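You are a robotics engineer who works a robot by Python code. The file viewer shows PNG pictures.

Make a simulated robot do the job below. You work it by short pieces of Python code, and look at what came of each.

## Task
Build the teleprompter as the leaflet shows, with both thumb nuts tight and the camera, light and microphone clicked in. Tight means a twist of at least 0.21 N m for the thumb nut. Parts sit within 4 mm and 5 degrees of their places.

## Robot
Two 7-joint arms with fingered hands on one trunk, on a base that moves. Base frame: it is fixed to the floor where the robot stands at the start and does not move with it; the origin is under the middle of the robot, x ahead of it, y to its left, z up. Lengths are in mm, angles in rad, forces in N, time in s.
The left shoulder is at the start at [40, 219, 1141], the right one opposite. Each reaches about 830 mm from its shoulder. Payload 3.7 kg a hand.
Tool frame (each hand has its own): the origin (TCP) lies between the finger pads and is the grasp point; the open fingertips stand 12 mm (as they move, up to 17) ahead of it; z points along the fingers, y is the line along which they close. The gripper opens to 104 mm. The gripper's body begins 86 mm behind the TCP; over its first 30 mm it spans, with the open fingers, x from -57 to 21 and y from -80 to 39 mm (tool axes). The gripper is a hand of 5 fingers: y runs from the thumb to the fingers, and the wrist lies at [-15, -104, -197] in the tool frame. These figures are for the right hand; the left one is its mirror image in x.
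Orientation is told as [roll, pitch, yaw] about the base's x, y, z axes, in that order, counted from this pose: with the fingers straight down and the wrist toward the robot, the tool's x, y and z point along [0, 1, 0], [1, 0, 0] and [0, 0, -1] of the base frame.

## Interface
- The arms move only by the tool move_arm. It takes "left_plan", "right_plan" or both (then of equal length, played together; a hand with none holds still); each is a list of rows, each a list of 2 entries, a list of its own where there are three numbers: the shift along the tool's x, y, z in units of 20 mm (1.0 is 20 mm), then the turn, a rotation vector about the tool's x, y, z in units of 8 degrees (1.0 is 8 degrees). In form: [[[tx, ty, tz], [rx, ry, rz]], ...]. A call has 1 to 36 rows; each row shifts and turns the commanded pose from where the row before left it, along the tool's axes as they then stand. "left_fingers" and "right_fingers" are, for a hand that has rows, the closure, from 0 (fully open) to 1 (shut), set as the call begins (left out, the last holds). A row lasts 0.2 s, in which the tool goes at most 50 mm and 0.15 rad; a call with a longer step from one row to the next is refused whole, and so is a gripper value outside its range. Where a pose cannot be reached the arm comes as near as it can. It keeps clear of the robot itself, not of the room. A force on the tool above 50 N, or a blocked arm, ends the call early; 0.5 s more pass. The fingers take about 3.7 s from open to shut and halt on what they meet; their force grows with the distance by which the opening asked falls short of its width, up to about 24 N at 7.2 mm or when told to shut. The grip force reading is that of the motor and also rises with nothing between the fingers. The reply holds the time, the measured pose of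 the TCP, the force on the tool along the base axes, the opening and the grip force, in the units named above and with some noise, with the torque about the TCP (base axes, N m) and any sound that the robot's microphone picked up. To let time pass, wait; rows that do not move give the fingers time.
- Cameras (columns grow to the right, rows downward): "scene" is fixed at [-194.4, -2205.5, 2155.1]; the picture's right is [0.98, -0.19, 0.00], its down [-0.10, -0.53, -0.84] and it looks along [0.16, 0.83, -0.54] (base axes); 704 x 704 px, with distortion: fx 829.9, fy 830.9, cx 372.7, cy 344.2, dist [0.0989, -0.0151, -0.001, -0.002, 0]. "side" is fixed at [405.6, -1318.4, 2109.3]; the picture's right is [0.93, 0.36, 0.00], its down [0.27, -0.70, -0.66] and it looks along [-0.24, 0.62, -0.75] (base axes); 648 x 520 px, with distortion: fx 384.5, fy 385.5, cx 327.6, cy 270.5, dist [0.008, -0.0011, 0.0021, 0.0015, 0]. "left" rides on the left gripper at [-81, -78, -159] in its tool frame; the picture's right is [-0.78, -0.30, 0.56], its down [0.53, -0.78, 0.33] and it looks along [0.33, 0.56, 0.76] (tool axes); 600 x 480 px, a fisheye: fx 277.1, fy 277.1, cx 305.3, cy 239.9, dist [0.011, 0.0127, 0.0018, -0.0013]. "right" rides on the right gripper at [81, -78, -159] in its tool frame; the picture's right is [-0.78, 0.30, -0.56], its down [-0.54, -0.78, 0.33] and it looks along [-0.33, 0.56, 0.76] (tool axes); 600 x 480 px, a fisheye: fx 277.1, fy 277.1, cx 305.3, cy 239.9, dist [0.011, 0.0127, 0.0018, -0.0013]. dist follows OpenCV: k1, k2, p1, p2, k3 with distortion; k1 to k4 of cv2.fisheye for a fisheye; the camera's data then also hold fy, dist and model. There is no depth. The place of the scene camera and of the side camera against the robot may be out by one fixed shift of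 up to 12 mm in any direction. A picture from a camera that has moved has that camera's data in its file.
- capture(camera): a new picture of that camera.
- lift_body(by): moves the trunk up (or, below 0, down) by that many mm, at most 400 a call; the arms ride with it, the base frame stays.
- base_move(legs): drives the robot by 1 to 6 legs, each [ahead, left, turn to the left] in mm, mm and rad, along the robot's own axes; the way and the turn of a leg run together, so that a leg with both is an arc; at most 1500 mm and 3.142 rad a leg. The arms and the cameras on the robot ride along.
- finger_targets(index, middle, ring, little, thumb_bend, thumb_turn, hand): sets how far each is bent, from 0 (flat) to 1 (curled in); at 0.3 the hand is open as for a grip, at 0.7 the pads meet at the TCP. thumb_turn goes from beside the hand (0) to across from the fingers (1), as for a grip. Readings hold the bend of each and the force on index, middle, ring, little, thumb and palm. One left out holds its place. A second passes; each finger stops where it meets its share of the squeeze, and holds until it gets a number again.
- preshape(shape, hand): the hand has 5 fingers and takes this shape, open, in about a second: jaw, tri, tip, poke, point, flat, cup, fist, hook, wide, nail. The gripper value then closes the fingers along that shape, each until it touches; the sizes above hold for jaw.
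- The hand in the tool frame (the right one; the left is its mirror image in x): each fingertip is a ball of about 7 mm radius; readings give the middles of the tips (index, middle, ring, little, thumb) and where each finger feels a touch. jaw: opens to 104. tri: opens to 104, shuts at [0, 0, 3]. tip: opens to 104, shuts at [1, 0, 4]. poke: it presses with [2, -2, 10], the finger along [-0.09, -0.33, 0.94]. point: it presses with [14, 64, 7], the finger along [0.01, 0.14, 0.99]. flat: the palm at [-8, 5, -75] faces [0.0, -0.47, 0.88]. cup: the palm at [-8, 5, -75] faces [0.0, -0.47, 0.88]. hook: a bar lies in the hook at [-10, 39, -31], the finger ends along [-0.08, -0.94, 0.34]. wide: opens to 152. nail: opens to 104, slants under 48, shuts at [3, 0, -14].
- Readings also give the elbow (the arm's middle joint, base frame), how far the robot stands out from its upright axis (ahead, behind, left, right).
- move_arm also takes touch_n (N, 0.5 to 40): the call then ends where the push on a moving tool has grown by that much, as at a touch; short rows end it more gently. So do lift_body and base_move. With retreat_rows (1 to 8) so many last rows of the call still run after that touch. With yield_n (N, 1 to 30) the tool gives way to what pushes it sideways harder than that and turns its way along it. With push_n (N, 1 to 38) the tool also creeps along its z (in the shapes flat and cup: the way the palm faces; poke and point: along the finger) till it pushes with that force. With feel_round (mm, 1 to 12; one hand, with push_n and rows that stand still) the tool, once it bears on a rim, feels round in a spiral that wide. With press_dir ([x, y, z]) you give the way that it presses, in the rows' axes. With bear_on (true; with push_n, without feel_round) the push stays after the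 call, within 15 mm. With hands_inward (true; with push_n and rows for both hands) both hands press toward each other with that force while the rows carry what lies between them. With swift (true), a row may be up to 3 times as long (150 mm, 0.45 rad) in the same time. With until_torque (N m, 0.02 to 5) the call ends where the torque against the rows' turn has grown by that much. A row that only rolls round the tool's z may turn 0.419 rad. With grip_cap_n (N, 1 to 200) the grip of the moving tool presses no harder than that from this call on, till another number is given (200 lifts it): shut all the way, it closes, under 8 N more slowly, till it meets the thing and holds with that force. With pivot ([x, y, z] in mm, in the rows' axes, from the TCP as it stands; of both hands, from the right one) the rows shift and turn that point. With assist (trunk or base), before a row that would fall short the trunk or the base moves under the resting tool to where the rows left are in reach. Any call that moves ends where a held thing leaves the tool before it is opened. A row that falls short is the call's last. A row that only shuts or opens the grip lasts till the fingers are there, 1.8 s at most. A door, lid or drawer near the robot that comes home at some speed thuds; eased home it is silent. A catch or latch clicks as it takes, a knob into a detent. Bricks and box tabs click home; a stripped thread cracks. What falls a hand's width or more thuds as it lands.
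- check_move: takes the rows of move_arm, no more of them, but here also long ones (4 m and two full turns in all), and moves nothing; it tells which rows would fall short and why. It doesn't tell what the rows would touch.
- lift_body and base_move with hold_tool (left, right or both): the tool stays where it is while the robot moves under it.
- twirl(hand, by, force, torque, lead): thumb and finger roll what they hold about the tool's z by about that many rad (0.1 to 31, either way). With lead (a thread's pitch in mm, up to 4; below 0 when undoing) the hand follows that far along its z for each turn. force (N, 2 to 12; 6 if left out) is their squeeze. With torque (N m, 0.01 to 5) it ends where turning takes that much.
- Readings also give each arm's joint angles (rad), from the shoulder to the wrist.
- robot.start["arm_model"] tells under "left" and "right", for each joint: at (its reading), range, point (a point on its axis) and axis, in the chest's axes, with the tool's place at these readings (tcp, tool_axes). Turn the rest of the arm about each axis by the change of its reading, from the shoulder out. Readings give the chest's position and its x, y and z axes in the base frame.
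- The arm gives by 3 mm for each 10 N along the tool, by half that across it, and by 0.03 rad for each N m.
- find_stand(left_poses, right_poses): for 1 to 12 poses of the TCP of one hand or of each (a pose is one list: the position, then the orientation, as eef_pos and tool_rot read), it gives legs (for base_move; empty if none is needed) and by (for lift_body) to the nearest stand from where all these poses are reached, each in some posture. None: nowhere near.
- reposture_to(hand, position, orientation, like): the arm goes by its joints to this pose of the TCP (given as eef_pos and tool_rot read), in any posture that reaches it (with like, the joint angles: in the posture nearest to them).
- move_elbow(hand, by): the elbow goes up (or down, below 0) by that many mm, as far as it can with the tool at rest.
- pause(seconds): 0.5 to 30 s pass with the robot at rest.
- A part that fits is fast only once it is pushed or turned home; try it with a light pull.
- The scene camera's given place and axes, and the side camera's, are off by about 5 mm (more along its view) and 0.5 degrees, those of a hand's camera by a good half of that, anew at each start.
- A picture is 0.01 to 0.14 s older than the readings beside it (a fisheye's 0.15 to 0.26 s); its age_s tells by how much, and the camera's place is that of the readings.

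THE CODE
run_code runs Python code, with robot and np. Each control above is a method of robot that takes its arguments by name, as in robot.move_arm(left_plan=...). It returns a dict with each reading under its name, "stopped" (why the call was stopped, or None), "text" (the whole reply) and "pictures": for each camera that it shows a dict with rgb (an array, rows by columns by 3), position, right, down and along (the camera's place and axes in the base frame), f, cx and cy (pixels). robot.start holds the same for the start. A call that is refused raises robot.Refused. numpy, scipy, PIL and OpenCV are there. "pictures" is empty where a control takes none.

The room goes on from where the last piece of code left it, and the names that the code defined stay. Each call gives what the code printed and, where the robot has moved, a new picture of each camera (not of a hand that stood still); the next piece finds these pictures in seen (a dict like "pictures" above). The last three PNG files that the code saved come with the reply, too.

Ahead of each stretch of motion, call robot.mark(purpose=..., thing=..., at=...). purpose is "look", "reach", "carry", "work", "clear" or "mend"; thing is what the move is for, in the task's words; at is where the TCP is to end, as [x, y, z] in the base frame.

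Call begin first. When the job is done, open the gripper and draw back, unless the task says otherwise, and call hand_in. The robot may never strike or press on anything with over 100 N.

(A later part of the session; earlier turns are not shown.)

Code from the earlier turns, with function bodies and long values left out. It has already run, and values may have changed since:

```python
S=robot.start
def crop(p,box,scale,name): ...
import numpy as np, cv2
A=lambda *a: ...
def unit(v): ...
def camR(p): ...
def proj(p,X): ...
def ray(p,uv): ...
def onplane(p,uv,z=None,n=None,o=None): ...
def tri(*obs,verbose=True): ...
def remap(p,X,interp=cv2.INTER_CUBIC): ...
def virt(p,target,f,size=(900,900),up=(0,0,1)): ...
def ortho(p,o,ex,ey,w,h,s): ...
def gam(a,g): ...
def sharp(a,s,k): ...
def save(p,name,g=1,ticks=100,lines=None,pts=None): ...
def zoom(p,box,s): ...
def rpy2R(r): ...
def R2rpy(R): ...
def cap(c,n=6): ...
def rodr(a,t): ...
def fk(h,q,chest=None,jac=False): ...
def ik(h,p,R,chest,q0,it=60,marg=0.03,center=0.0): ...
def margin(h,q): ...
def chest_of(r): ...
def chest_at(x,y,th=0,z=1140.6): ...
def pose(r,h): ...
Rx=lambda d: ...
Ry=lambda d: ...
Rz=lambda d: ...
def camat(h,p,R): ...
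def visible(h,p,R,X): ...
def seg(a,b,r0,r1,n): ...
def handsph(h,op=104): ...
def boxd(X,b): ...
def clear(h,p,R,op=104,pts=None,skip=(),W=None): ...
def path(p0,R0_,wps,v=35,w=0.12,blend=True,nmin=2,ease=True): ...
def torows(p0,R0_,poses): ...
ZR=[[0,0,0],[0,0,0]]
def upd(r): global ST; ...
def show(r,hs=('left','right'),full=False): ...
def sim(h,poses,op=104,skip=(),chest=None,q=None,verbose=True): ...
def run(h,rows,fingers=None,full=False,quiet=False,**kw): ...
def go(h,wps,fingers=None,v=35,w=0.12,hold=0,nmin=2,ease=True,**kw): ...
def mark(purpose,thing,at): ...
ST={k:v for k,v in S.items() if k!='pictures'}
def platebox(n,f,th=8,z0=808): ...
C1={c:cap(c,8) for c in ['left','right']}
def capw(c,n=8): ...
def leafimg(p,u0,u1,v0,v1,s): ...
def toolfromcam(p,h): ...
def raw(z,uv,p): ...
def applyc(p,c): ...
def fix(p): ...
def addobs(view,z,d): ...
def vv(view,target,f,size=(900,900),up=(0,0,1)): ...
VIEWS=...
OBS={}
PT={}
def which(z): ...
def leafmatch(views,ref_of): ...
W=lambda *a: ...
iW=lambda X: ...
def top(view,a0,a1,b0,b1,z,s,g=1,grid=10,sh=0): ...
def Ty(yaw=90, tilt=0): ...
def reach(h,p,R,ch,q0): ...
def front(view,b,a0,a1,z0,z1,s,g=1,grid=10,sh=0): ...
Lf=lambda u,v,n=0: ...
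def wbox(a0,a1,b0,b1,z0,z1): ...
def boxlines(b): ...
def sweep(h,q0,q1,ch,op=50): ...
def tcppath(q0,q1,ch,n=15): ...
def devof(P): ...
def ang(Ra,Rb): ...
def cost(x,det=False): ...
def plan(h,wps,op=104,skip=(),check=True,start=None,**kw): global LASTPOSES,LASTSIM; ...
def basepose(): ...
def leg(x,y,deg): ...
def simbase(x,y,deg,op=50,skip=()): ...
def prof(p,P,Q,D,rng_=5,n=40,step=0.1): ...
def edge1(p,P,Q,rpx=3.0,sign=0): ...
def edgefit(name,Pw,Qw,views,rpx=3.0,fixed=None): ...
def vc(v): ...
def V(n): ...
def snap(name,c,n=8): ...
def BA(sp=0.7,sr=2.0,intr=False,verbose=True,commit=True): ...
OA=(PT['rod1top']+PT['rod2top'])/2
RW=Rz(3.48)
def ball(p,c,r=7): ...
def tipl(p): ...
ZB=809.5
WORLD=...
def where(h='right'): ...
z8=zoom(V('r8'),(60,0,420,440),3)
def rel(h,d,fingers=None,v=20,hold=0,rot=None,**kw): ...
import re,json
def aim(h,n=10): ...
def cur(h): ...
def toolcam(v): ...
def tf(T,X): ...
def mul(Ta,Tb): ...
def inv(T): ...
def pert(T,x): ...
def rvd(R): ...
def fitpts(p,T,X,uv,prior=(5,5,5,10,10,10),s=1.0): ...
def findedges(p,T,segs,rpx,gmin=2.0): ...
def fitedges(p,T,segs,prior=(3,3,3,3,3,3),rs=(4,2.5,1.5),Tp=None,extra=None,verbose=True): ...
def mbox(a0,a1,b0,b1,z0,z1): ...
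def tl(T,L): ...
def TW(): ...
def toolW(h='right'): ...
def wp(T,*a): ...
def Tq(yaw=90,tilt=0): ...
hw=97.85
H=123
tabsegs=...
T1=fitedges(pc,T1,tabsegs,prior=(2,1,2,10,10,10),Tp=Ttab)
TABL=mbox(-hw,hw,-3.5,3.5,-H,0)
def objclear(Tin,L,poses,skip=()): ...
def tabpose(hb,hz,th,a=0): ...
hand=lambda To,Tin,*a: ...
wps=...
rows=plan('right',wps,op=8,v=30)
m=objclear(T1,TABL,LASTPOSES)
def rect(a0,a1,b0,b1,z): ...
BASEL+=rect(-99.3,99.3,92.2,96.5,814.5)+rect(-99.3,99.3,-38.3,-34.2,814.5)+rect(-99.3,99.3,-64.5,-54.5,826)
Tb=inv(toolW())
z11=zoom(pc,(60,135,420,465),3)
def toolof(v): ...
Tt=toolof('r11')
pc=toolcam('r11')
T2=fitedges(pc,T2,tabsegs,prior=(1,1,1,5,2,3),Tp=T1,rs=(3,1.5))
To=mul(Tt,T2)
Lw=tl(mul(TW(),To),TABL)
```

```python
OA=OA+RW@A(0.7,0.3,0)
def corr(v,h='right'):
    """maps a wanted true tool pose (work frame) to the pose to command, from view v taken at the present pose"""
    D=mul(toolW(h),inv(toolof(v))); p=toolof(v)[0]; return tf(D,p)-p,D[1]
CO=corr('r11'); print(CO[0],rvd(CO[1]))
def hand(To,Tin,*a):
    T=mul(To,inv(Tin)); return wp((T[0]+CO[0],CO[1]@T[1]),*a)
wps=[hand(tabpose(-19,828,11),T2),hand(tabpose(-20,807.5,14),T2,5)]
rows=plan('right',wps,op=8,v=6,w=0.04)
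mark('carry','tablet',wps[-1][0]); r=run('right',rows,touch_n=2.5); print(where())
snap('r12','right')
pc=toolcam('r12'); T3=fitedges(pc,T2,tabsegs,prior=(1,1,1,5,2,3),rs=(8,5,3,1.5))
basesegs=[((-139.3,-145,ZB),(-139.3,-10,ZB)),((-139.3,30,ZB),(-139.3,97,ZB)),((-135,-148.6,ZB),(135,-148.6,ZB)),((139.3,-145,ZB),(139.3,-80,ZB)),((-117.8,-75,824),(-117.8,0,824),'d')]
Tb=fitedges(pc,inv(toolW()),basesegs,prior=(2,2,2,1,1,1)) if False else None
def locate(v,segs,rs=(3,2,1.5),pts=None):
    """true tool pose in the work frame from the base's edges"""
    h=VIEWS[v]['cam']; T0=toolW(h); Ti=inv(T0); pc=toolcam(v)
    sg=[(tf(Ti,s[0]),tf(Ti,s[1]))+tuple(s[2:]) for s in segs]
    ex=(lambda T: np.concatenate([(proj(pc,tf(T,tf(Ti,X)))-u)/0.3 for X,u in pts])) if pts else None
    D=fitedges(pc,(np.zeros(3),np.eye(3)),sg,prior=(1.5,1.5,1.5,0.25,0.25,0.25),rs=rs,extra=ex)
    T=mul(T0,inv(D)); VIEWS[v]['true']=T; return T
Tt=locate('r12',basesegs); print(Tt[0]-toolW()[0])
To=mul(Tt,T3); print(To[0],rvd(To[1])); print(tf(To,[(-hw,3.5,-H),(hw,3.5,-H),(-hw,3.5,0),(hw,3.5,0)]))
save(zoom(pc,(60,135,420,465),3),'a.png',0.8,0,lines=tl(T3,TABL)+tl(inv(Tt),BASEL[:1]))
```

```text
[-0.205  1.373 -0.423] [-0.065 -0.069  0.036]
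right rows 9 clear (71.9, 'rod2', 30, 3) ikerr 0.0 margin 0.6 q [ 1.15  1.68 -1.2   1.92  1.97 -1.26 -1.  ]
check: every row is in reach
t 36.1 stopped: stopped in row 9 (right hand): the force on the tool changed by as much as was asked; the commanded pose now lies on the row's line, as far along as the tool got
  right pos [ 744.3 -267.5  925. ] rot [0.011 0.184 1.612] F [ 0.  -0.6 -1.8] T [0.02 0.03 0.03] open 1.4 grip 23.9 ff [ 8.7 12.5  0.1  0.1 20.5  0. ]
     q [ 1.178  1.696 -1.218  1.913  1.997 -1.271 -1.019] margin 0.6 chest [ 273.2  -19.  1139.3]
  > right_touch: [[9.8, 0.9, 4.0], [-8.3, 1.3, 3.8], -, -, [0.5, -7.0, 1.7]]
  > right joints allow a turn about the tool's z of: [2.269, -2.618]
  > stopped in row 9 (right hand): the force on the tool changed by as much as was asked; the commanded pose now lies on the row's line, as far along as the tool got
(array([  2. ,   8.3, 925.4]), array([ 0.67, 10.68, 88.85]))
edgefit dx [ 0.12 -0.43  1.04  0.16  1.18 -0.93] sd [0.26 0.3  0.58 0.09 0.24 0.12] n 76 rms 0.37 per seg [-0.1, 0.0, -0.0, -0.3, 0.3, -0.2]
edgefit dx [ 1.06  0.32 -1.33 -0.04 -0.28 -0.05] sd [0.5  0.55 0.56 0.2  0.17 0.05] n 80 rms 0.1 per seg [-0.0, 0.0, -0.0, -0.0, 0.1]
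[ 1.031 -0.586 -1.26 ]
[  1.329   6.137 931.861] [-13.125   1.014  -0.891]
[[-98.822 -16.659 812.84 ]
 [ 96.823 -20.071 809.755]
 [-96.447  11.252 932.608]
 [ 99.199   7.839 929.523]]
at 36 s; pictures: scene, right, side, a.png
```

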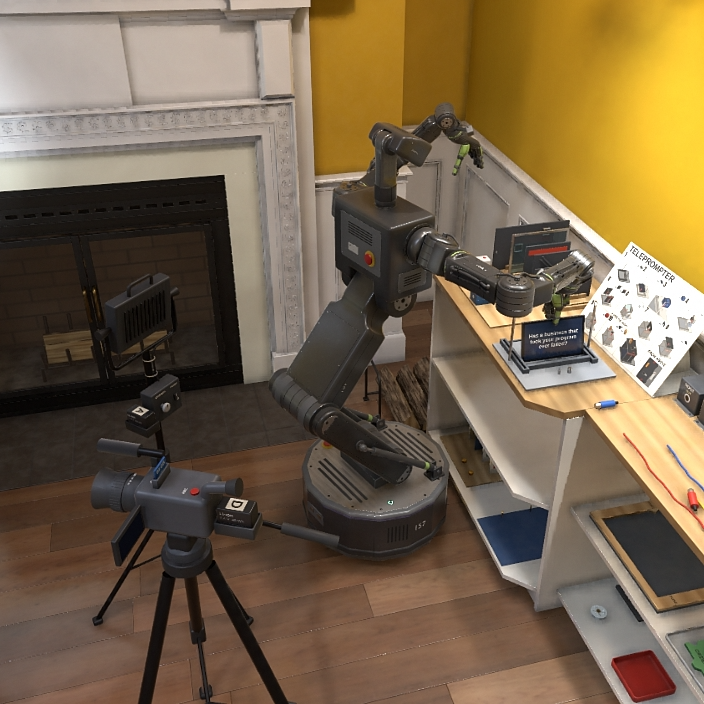

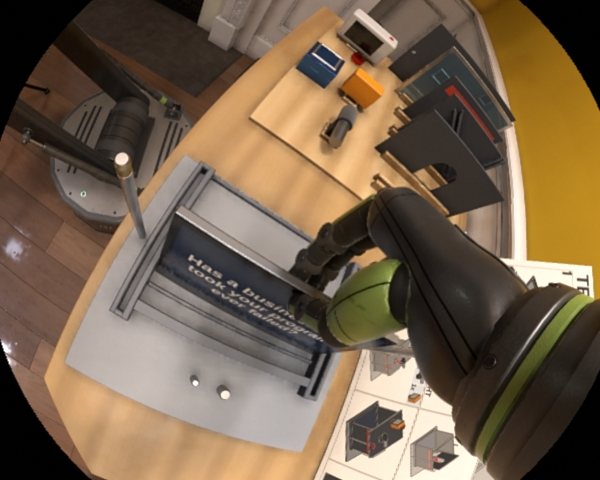

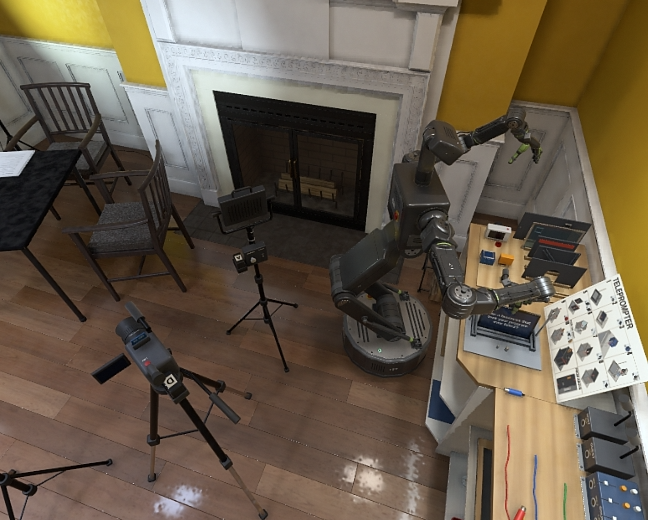

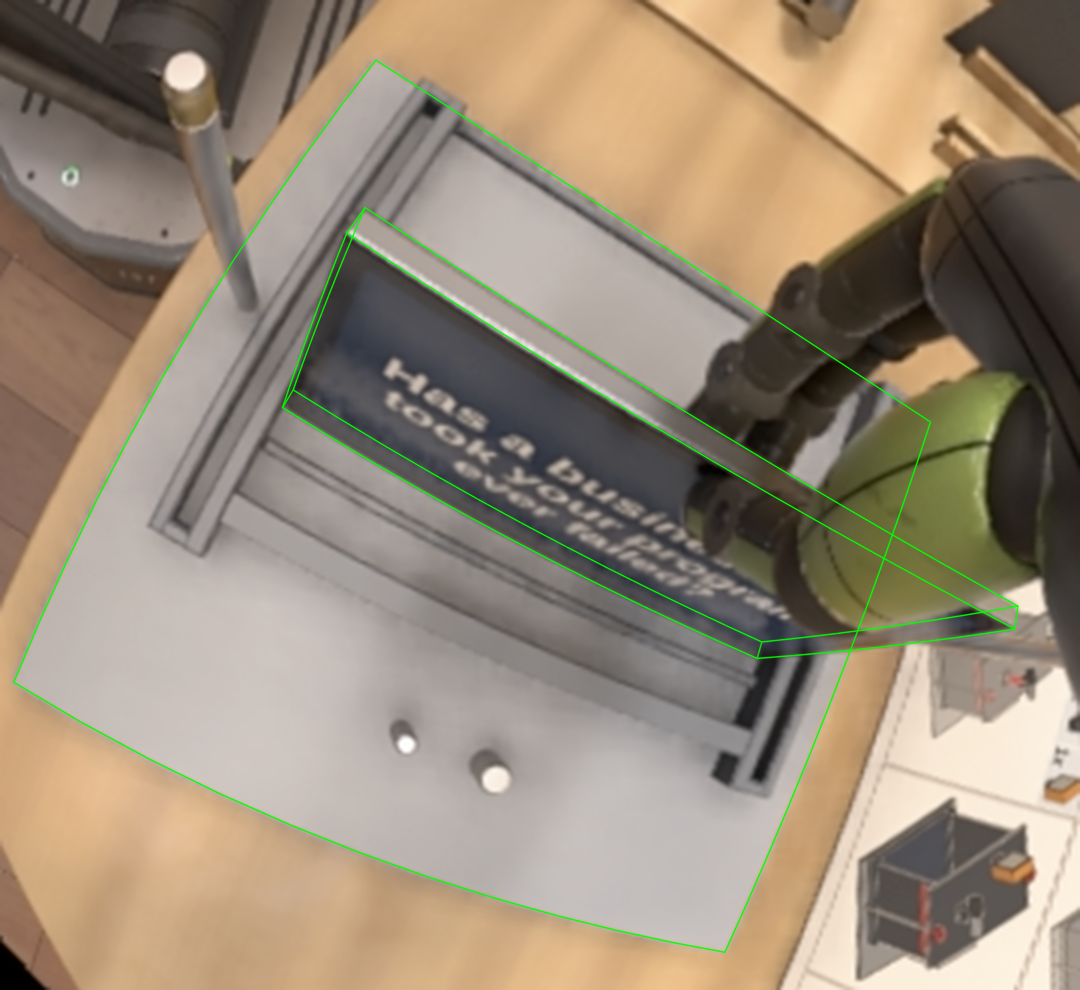

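```python
for v,x,uv in [('r1',14,[(324.8,215.8),(339.8,205.8)]),('r7',17,[(308.9,234.6),(331.7,213.1)]),('r10',16.5,[(302.6,257.6),(325.9,233.4)])]:
    print(v,onplane(toolcam(v),A(uv),n=A(1,0,0),o=A(x,0,0)).round(1).tolist(),VIEWS[v].get('tips',A(S['right_fingertips']))[0])
def corrT(Tt,h='right'):
    D=mul(toolW(h),inv(Tt)); return tf(D,Tt[0])-Tt[0],D[1]
CO=corrT(Tt); CO=((CO[0]+A(-0.2,1.4,-0.4))/2,np.eye(3))
T3b=pert(T3,A(0,0,-0.3,0,-0.6,0))
wps=[hand(tabpose(np.interp(th,[13,30,55,68],[-18.5,-21.5,-28.5,-30.5]),np.interp(th,[13,68],[810.3,809.2]),th),T3b) for th in np.linspace(18,68,11)]
rows=plan('right',wps,op=8,v=20,w=0.075)
if LASTSIM[-1] and LASTSIM[0][0]>8:
    mark('carry','tablet',wps[-1][0]); r=run('right',rows+[ZR]*2,full=True); print(where())
    snap('r13','right')
```

```text
r1 [[14.0, 49.0, -17.9], [14.0, 49.3, -34.5]] [ 5.9 57.1  3.2]
r7 [[17.0, 32.7, -9.9], [17.0, 41.3, -32.3]] [ 9.3 25.2  4. ]
r10 [[16.5, 12.3, -12.3], [16.5, 23.9, -32.5]] [8.1 6.1 4.6]
right rows 15 clear (17.7, 'rimF', 2, 14) ikerr 0.0 margin 0.17 q [ 1.4   0.93 -1.72  1.89  1.28 -1.83 -0.2 ]
check: every row is in reach
t 39.8 stopped: None
  right pos [ 737.3 -197.2  853.3] rot [0.    1.153 1.615] F [-1.1  0.4 -1.3] T [0.   0.05 0.01] open 1.0 grip 24.0 ff [ 8.7 13.5  0.   0.1 20.7  0. ]
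     q [ 1.278  0.944 -1.559  1.899  1.225 -1.909 -0.218] margin 0.1 chest [ 273.2  -17.9 1138.1]
     tips [[9.3, 5.8, 4.6], [-8.2, 5.7, 4.0], [-24.8, -4.7, -66.0], [-37.1, -5.8, -69.8], [0.9, -10.8, 2.2]] bend [0.7  0.7  1.   1.   0.66 1.  ]
  > left_mean force: [-0.1, -0.09, -0.09]
  > right_mean force: [0.22, 0.56, -1.64]
  > right_touch: [[8.6, 1.0, 3.8], [-8.5, 2.4, 3.4], -, -, [-0.2, -5.9, 1.8]]
  > right joints allow a turn about the tool's z of: [1.571, -1.571]
(array([  1.6,  77.4, 852.7]), array([ 0.03, 66.08, 89.07]))
at 40 s; pictures: scene, right, side
```

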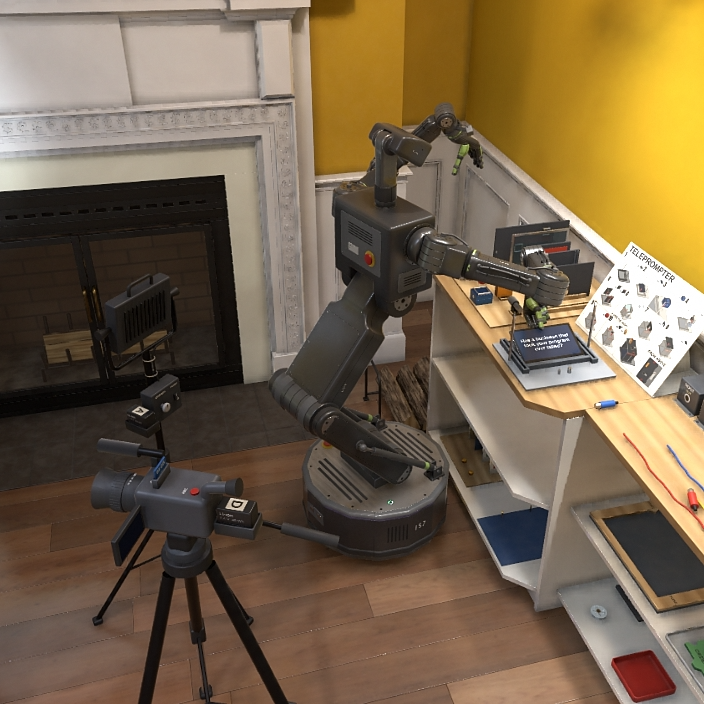

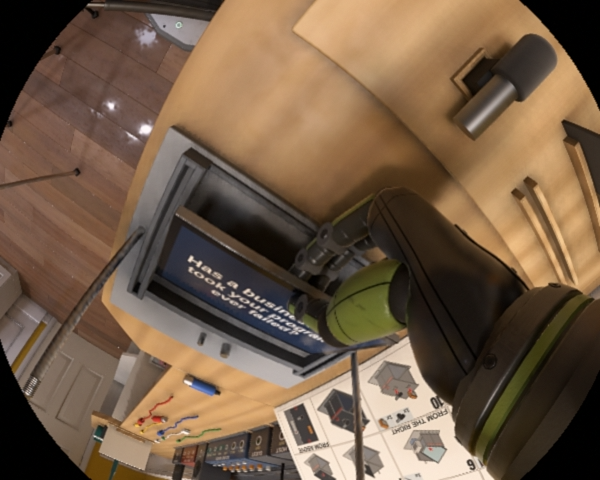

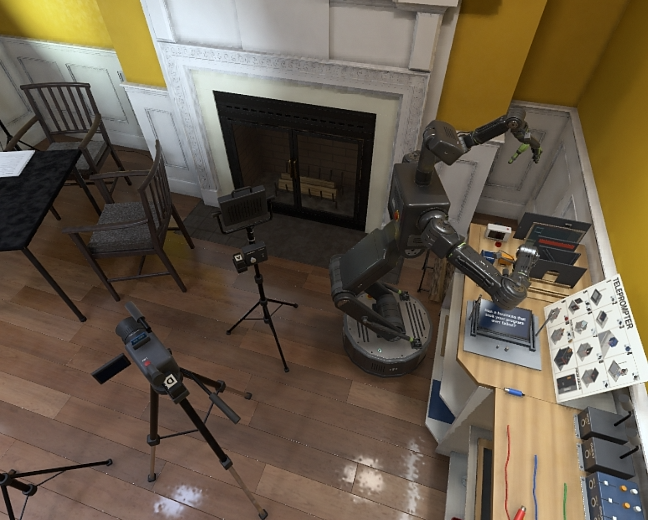

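```python
pc=toolcam('r13'); T4=fitedges(pc,T3b,tabsegs,prior=(1,1,1,3,1,2),rs=(4,2.5,1.5))
Tt=toolW(); Tt=(Tt[0]-CO[0],Tt[1]); To=mul(Tt,T4); print(To[0],rvd(To[1])); print(tf(To,[(-hw,3.5,-H),(hw,3.5,-H),(-hw,3.5,0),(hw,3.5,0)]))
print('tips in tablet',tf(inv(T4),A(ST['right_fingertips'])[[0,1,4]]))
save(zoom(pc,(90,110,420,410),3),'a.png',0.6,0,lines=tl(T4,TABL)+tl(inv(Tt),BASEL))
def ballC(th,s,hb=-31.0,r=6.6):
    t=np.radians(th); u=A(0,np.sin(t),np.cos(t)); n=A(0,np.cos(t),-np.sin(t)); h0=A(0,hb,ZB)
    return h0+(H-s)*u+r*n if s>=0 else h0+H*u+r*(np.cos(-s/r)*n+np.sin(-s/r)*u)
def handC(C,tilt,y,z=4,a=1.0):
    R=Tq(89.5,tilt); return wp((C+A(a,0,0)-R@A(0,y,z)+CO[0],R))
print(iW(handC(ballC(68,10.8),66,7.5)[0]),where())
```

```text
edgefit dx [-0.39  0.1   0.4  -0.67 -0.08  0.26] sd [0.26 0.26 0.54 0.09 0.21 0.12] n 76 rms 0.55 per seg [0.1, -0.0, 0.1, -0.7, 0.7, 0.8]
[  0.126  81.974 857.969] [-69.177   0.257   0.181]
[[-97.96  -31.752 811.478]
 [ 97.737 -31.743 810.468]
 [-97.74   83.214 855.202]
 [ 97.958  83.223 854.193]]
tips in tablet [[ -7.214   9.462 -11.364]
 [ 10.29    9.145 -11.011]
 [  1.029  -7.331  -9.978]]
[  0.319  77.099 854.32 ] (array([  1.6,  77.4, 852.7]), array([ 0.03, 66.08, 89.07]))
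at 40 s; pictures: a.png
```

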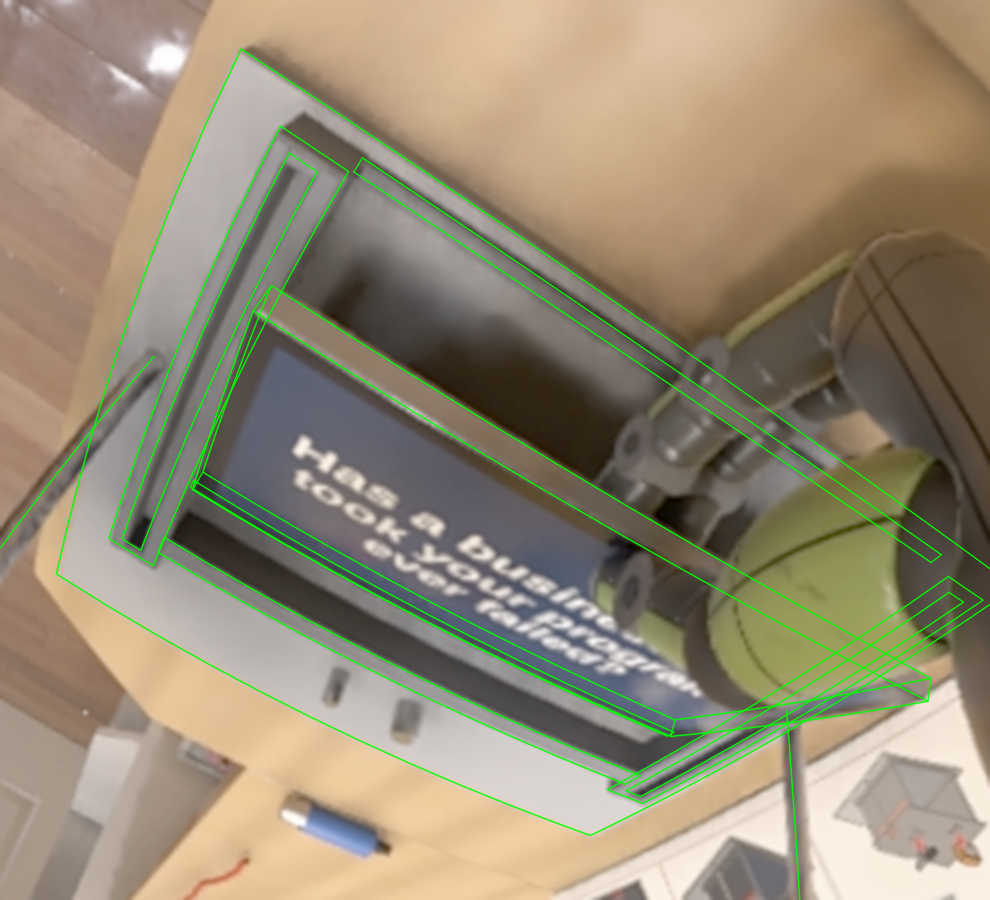

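```python
def sideview(v,x,s=6):
    im=gam(ortho(toolcam(v),(x,-10,-70),(0,1,0),(0,0,1),90,90,s),0.6).copy()
    for y in range(-10,81,10):
        cv2.putText(im,str(y),((y+10)*s,10),0,0.35,(0,255,255),1)
        for z in range(-70,21,10): cv2.drawMarker(im,((y+10)*s,(z+70)*s),(0,255,255),0,3,1); cv2.putText(im,str(z),(0,(z+70)*s),0,0.35,(0,255,255),1)
    return im
save(np.vstack([np.hstack([sideview('r1',13),sideview('r4',13)]),np.hstack([sideview('r1',-4),sideview('r4',-4)])]),'a.png',1,0)
save(np.hstack([zoom(V(v),(290,175,400,285),5)['rgb'] for v in ['r0','r4']]),'b.png',0.6,0)
save(np.hstack([zoom(V('s0'),(435,180,515,275),6)['rgb'],zoom(V('r4'),(0,100,40,195),6)['rgb']]),'c.png',0.7,0)
```

```text
at 40 s; pictures: a.png, b.png, c.png
```

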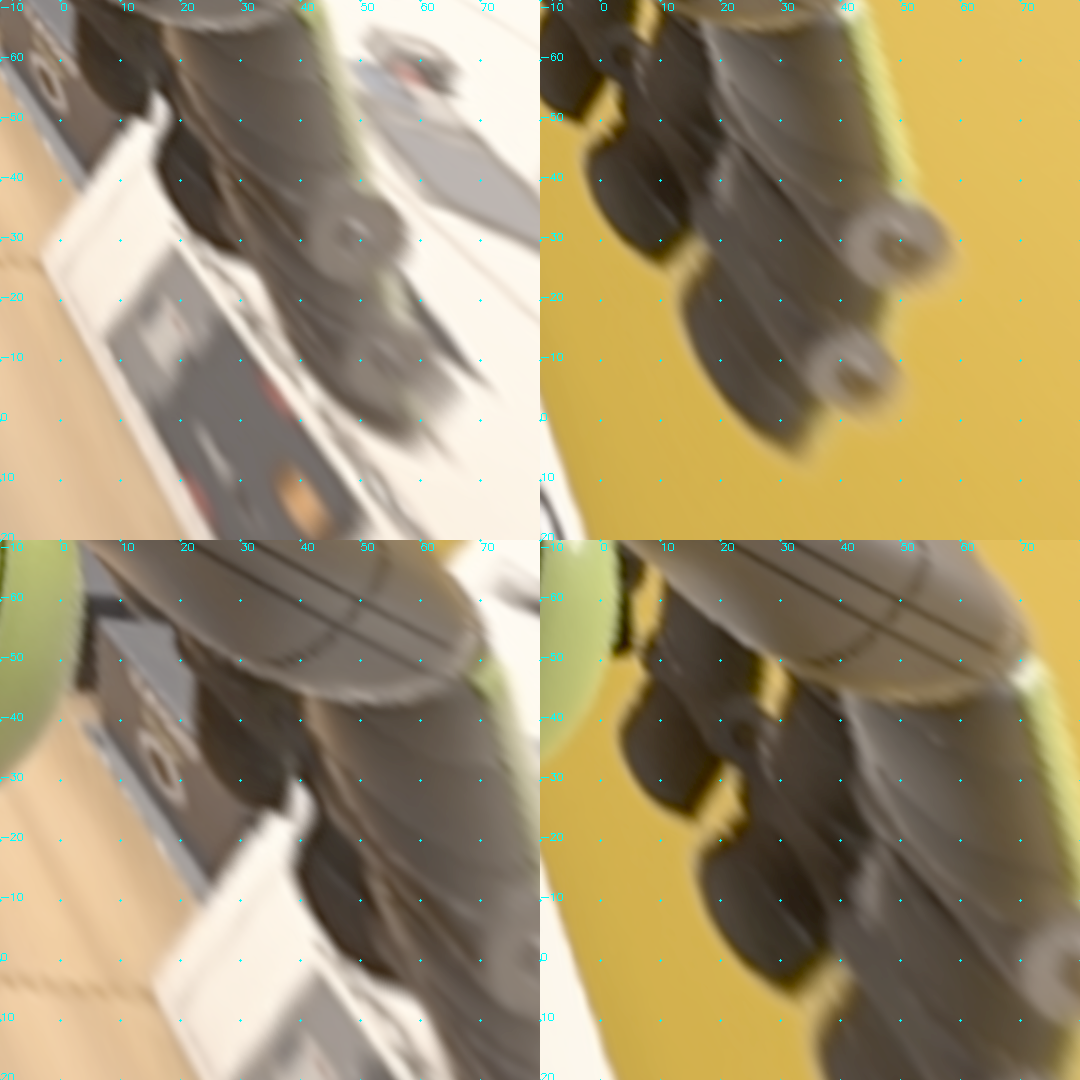

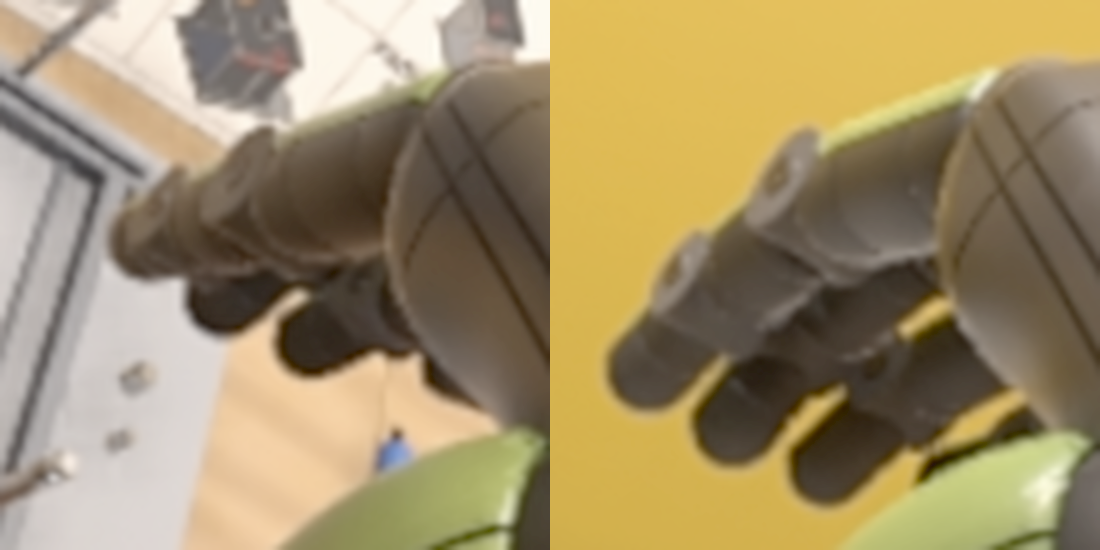

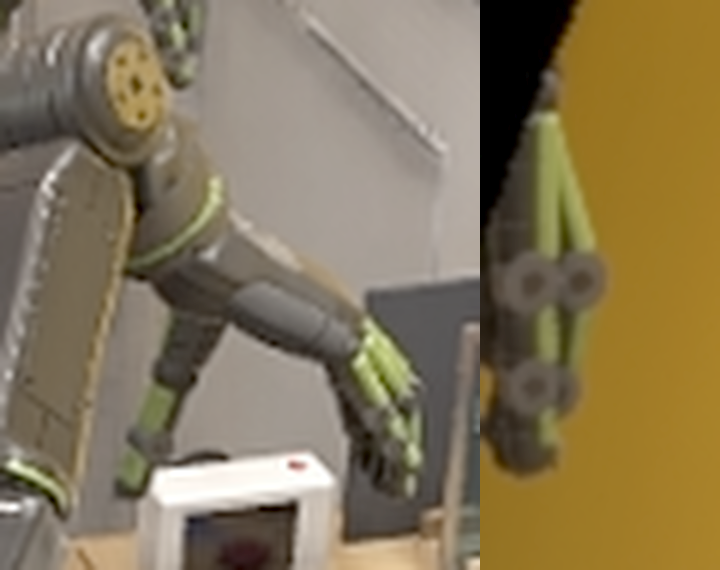

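```python
def rampC(th,psi,hb=-31.5,r=6.7):
    t=np.radians(th); u=A(0,np.sin(t),np.cos(t)); E=A(0,hb,ZB)+H*u
    s=np.interp(psi,[-30,0],[11.2,7.6]); t2=t-np.radians(max(psi,0))
    return E-s*A(0,np.sin(t2),np.cos(t2))+r*A(0,np.cos(t2),-np.sin(t2))
poses=[]
for i in range(1,20):
    k=min(1,i/18); y=7+51.5*np.clip((0.2*i-0.15)/3.45,0,1); tilt=66-12*k; th=69+6*k
    psi=th-tilt-np.interp(y,[7,33,46,54,58.5],[33,36,24,8,-10])
    poses.append(handC(rampC(th,psi),tilt,y,a=1.5))
print(iW(poses[0][0]),iW(poses[-1][0]),rampC(th,psi),psi)
rows=torows(*cur('right'),poses); t=robot.check_move(right_plan=rows)['text']; print(t)
if t.startswith('every'):
    mark('carry','tablet',poses[-1][0]); r=run('right',rows+[ZR],0.0,full=True); print(where())
    snap('r14','right'); print(tf(toolW(),A(ST['right_fingertips'])))
    save(zoom(V('r14'),(90,60,420,410),3),'a.png',0.6,100)
```

```text
[  0.817  76.968 851.866] [  0.374  56.694 881.32 ] [  0.     86.849 831.214] 31.0
every row is in reach
right fingertips at the last pose, as now bent (base frame): [[729.0, -218.0, 874.0], [746.0, -217.0, 874.0], [759.0, -166.0, 924.0], [771.0, -163.0, 928.0], [738.0, -226.0, 889.0]]
t 44.3 stopped: None
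  right pos [ 736.8 -218.   880.4] rot [-0.016  0.944  1.613] F [ 0.2  0.7 -1. ] T [ 0.01 -0.02  0.01] open 100.7 grip 0.1 ff [1.2 0.  0.  0.  0.1 0.1]
     q [ 1.361  1.154 -1.524  2.025  1.328 -1.758 -0.319] margin 0.25 chest [ 273.3  -17.3 1141.4]
     tips [[8.0, 51.3, 3.7], [-8.7, 61.0, 3.9], [-25.5, -6.7, -56.1], [-37.3, -8.7, -61.5], [-0.1, -59.0, 2.0]] bend [0.35 0.29 0.95 0.96 0.3  0.97]
  > left_mean force: [-0.17, -0.11, -0.19]
  > right_mean force: [0.52, 0.26, -0.83]
  > right_touch: [[8.7, 44.6, -3.3], -, -, -, -]
  > right joints allow a turn about the tool's z of: [1.745, -1.92]
(array([  0. ,  56.2, 881.2]), array([-0.89, 54.17, 88.87]))
[[ -7.39   83.313 837.399]
 [  9.421  88.707 829.568]
 [ 25.471  97.618 919.727]
 [ 37.25  100.742 924.615]
 [ -0.563  20.085 927.899]]
at 44 s; pictures: scene, right, side, a.png
```

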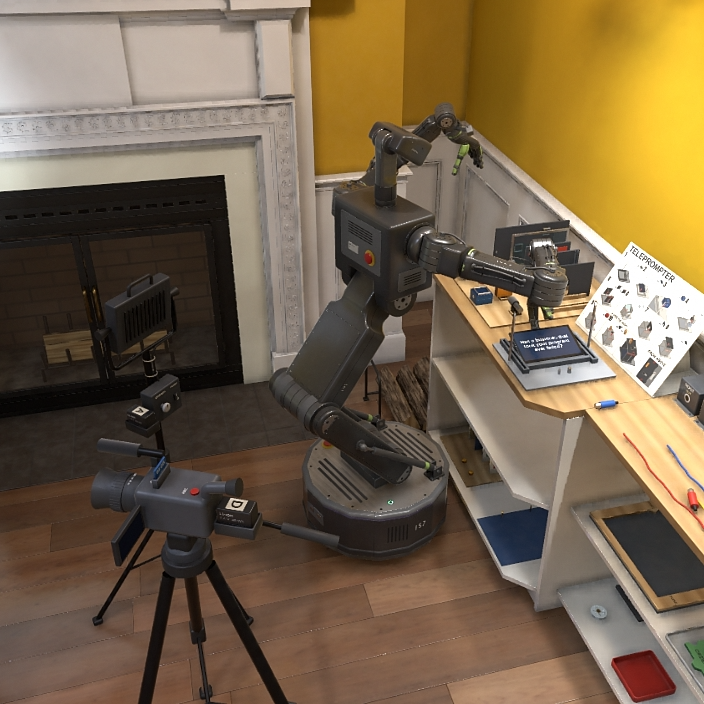

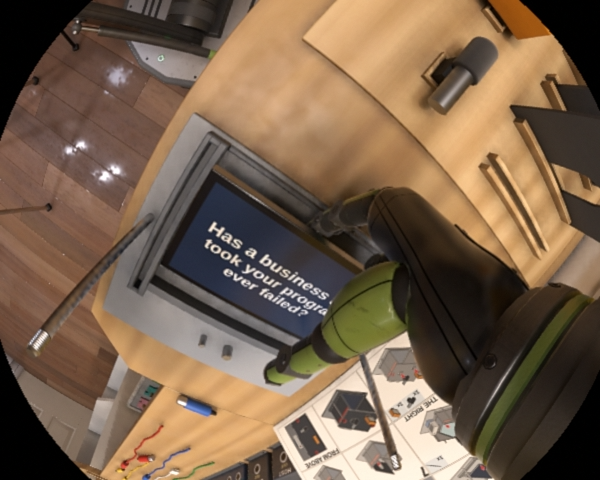

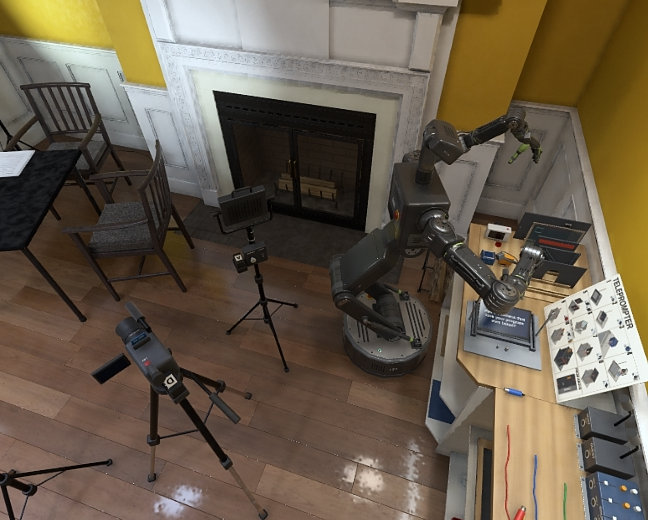

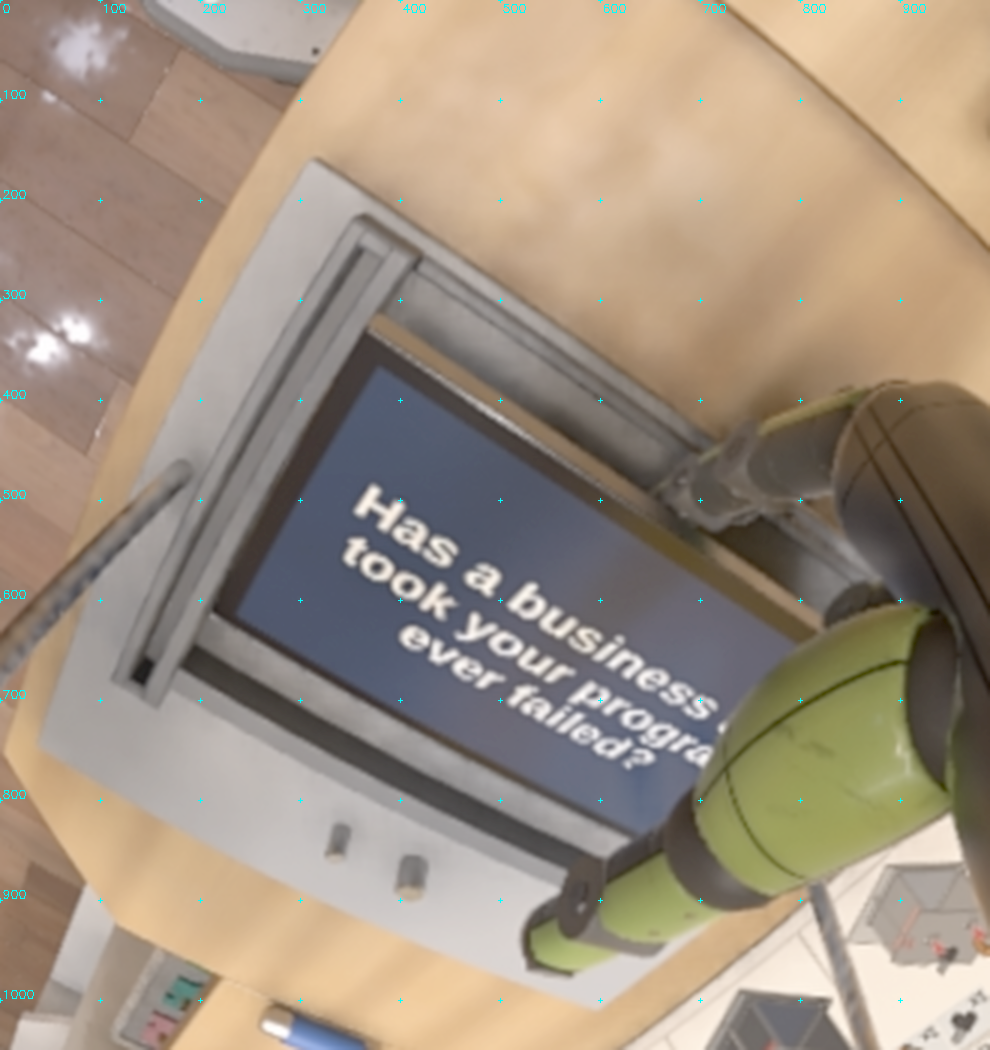

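```python
print(robot.check_move(right_plan=[ZR])['text'])
def tipsW(h='right'):
    tx=robot.check_move(**{h+'_plan':[ZR]})['text']; m=re.search(r'fingertips at the last pose[^:]*: (\[\[.*?\]\])',tx); return iW(A(json.loads(m.group(1))))
print(tipsW(), tf(inv(toolW()),tipsW()))
pc=toolcam('r14')
bs2=[((-139.3,-145,ZB),(-139.3,-40,ZB)),((-139.3,0,ZB),(-139.3,97,ZB)),((-135,-148.6,ZB),(70,-148.6,ZB)),((-117.8,-75,824),(-117.8,90,824),'d')]
z=zoom(pc,(90,60,420,410),3)
Tt=locate('r14',bs2,pts=[(A(-139.3,100,ZB),raw(z,(314,160),pc))]); print(Tt[0]-toolW()[0])
T5=mul(inv(Tt),tabpose(-32,ZB,74))
T5=fitpts(z,T5,[(-hw,-3.5,0),(-hw,-3.5,-H)],[(365,330),(213,611)],prior=(1,3,3,3,1,1))
seg5=[((-hw,-3.5,-5),(-hw,-3.5,-H+5)),((-hw+3,-3.5,-H),(50,-3.5,-H)),((-hw+2,-3.5,0),(30,-3.5,0)),((-hw+2,3.5,0),(-25,3.5,0))]
T5=fitedges(pc,T5,seg5,extra=lambda T:(tf(mul(Tt,T),[(-hw,3.5,-H),(hw,3.5,-H)])[:,2]-ZB)/1.0)
To=mul(Tt,T5); print(To[0],rvd(To[1])); print(tf(To,[(-hw,3.5,-H),(hw,3.5,-H),(-hw,3.5,0),(hw,3.5,0)])); print('touch',tf(Tt,(8.7,44.6,-3.3)))
save(z,'a.png',0.6,0,lines=tl(T5,TABL)+tl(inv(Tt),BASEL))
```

```text
every row is in reach
right fingertips at the last pose, as now bent (base frame): [[728.0, -191.0, 837.0], [744.0, -185.0, 830.0], [760.0, -176.0, 920.0], [772.0, -171.0, 925.0], [739.0, -255.0, 929.0]]
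[[ -7.514  83.949 837.   ]
 [  8.82   88.967 830.   ]
 [ 25.337  96.979 920.   ]
 [ 37.619 101.241 925.   ]
 [ -0.419  19.399 929.   ]] [[  8.133  51.994   3.418]
 [ -8.101  60.795   3.437]
 [-25.373  -7.298 -55.741]
 [-37.668  -8.715 -62.13 ]
 [ -0.258 -60.292   1.911]]
edgefit dx [-0.22 -2.04 -0.29  0.22 -0.11 -0.04] sd [0.28 0.86 0.56 0.23 0.11 0.11] n 69 rms 0.2 per seg [0.1, 0.1, -0.0, -0.0]
[-0.196  0.964 -1.822]
dx [ 0.3  -0.9  -2.33  1.33 -0.05  0.2 ] res [-0.  -0.1  0.   0.1]
edgefit dx [-0.7  -2.22  2.3  -0.25  0.59  0.42] sd [0.28 1.34 0.89 0.38 0.19 0.25] n 71 rms 0.79 per seg [-0.0, -0.0, -0.5, 0.3]
[ -0.397  84.321 849.798] [-72.916   0.856   0.194]
[[-99.425 -31.658 811.611]
 [ 96.255 -32.784 809.047]
 [-98.275  85.912 847.735]
 [ 97.405  84.786 845.171]]
touch [ -8.32   86.186 845.217]
at 44 s; pictures: scene, side, a.png
```

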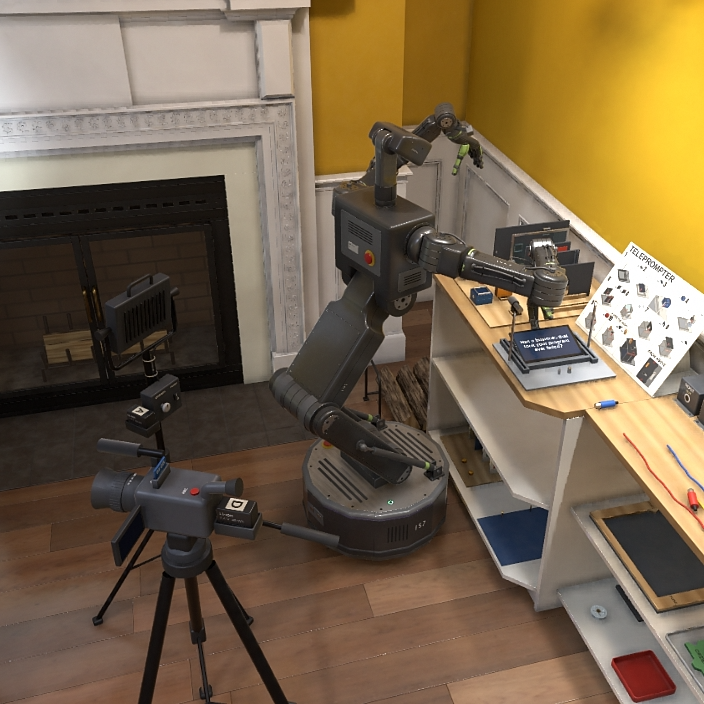

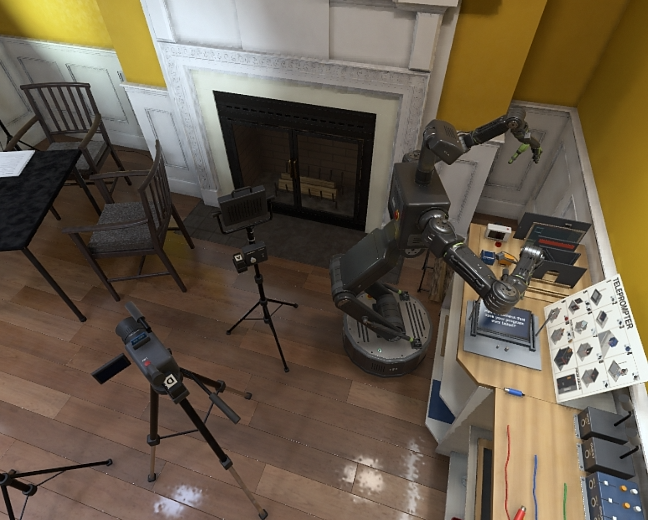

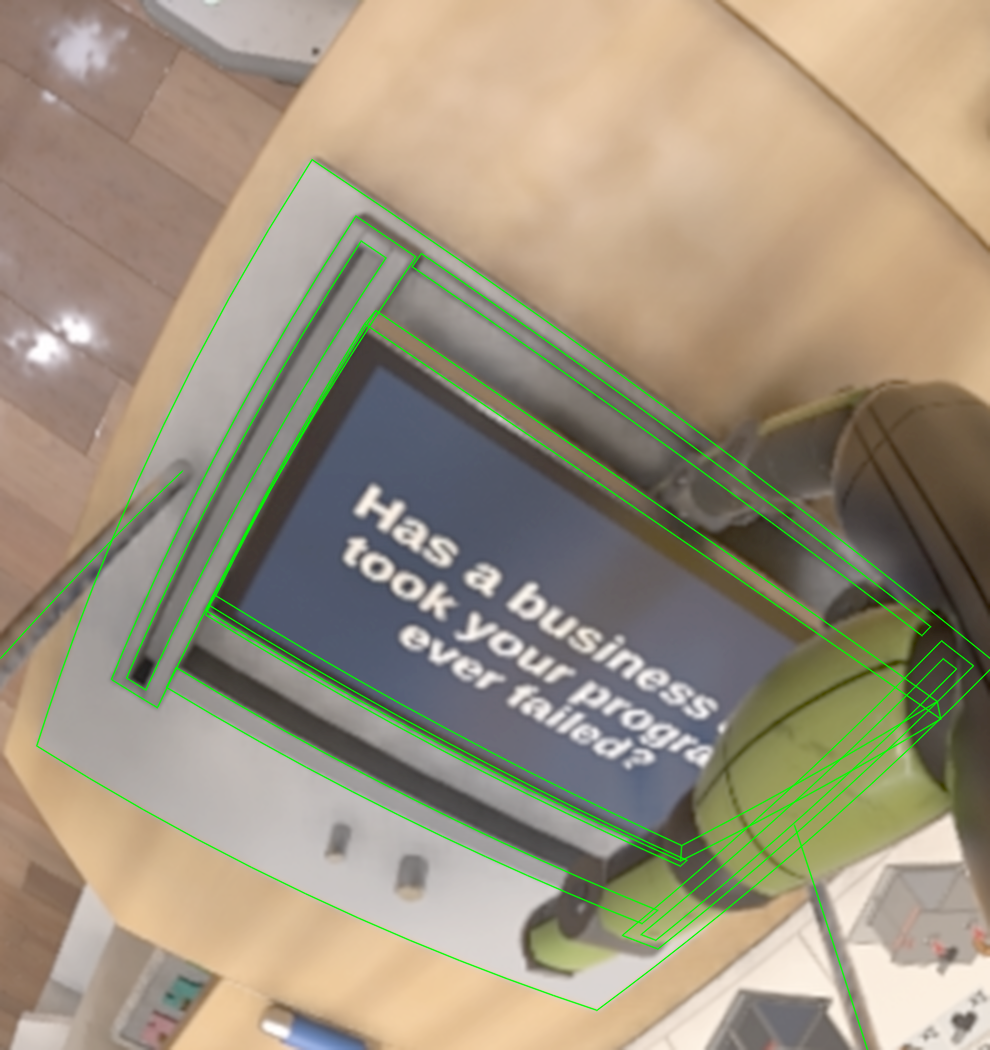

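```python
CO=corrT(Tt); cp=A(8.7,44.6,-3.3)
def hc(b,z,tilt,v): R=Tq(89.5,tilt); return wp((A(-8.3,b,z)-R@cp+CO[0],R),v)
wps=[hc(87.2,840,41,5),hc(88.2,837.0,28,5),hc(94,835.5,26,2.5),hc(98.5,835,25,2.5)]
rows=plan('right',wps,op=104,w=0.08)
mark('carry','tablet',wps[-1][0]); r=run('right',rows+[ZR],full=True); print(where(),tipsW())
snap('r15','right'); pc=toolcam('r15')
save(zoom(pc,(60,40,420,420),3),'a.png',0.7,100)
```

```text
right rows 12 clear (3.5, 'rimF', 0, 6) ikerr 0.0 margin 0.28 q [ 1.21  1.45 -1.41  2.01  1.57 -1.24 -0.65]
check: every row is in reach
t 47.0 stopped: None
  right pos [ 737.  -218.3  852.2] rot [-0.006  0.433  1.622] F [-1.4 -0.1  0.5] T [ 0.03  0.   -0.02] open 101.6 grip 0.2 ff [0.  0.1 0.1 0.1 0.  0. ]
     q [ 1.246  1.464 -1.445  2.026  1.576 -1.232 -0.653] margin 0.49 chest [ 272.9  -17.7 1141.4]
     tips [[9.2, 58.6, 3.0], [-8.4, 58.3, 4.0], [-25.5, -6.7, -56.1], [-37.3, -8.7, -61.5], [-0.1, -59.0, 2.0]] bend [0.31 0.3  0.95 0.96 0.3  0.97]
  > right joints allow a turn about the tool's z of: [1.92, -2.967]
(array([  0.3,  56.1, 852.8]), array([-0.33, 24.82, 89.4 ])) [[ -8.054 108.026 825.   ]
 [  9.974 107.932 825.   ]
 [ 25.877  72.902 907.   ]
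 [ 36.978  74.23  913.   ]
 [  0.424   0.313 876.   ]]
at 47 s; pictures: scene, right, side, a.png
```

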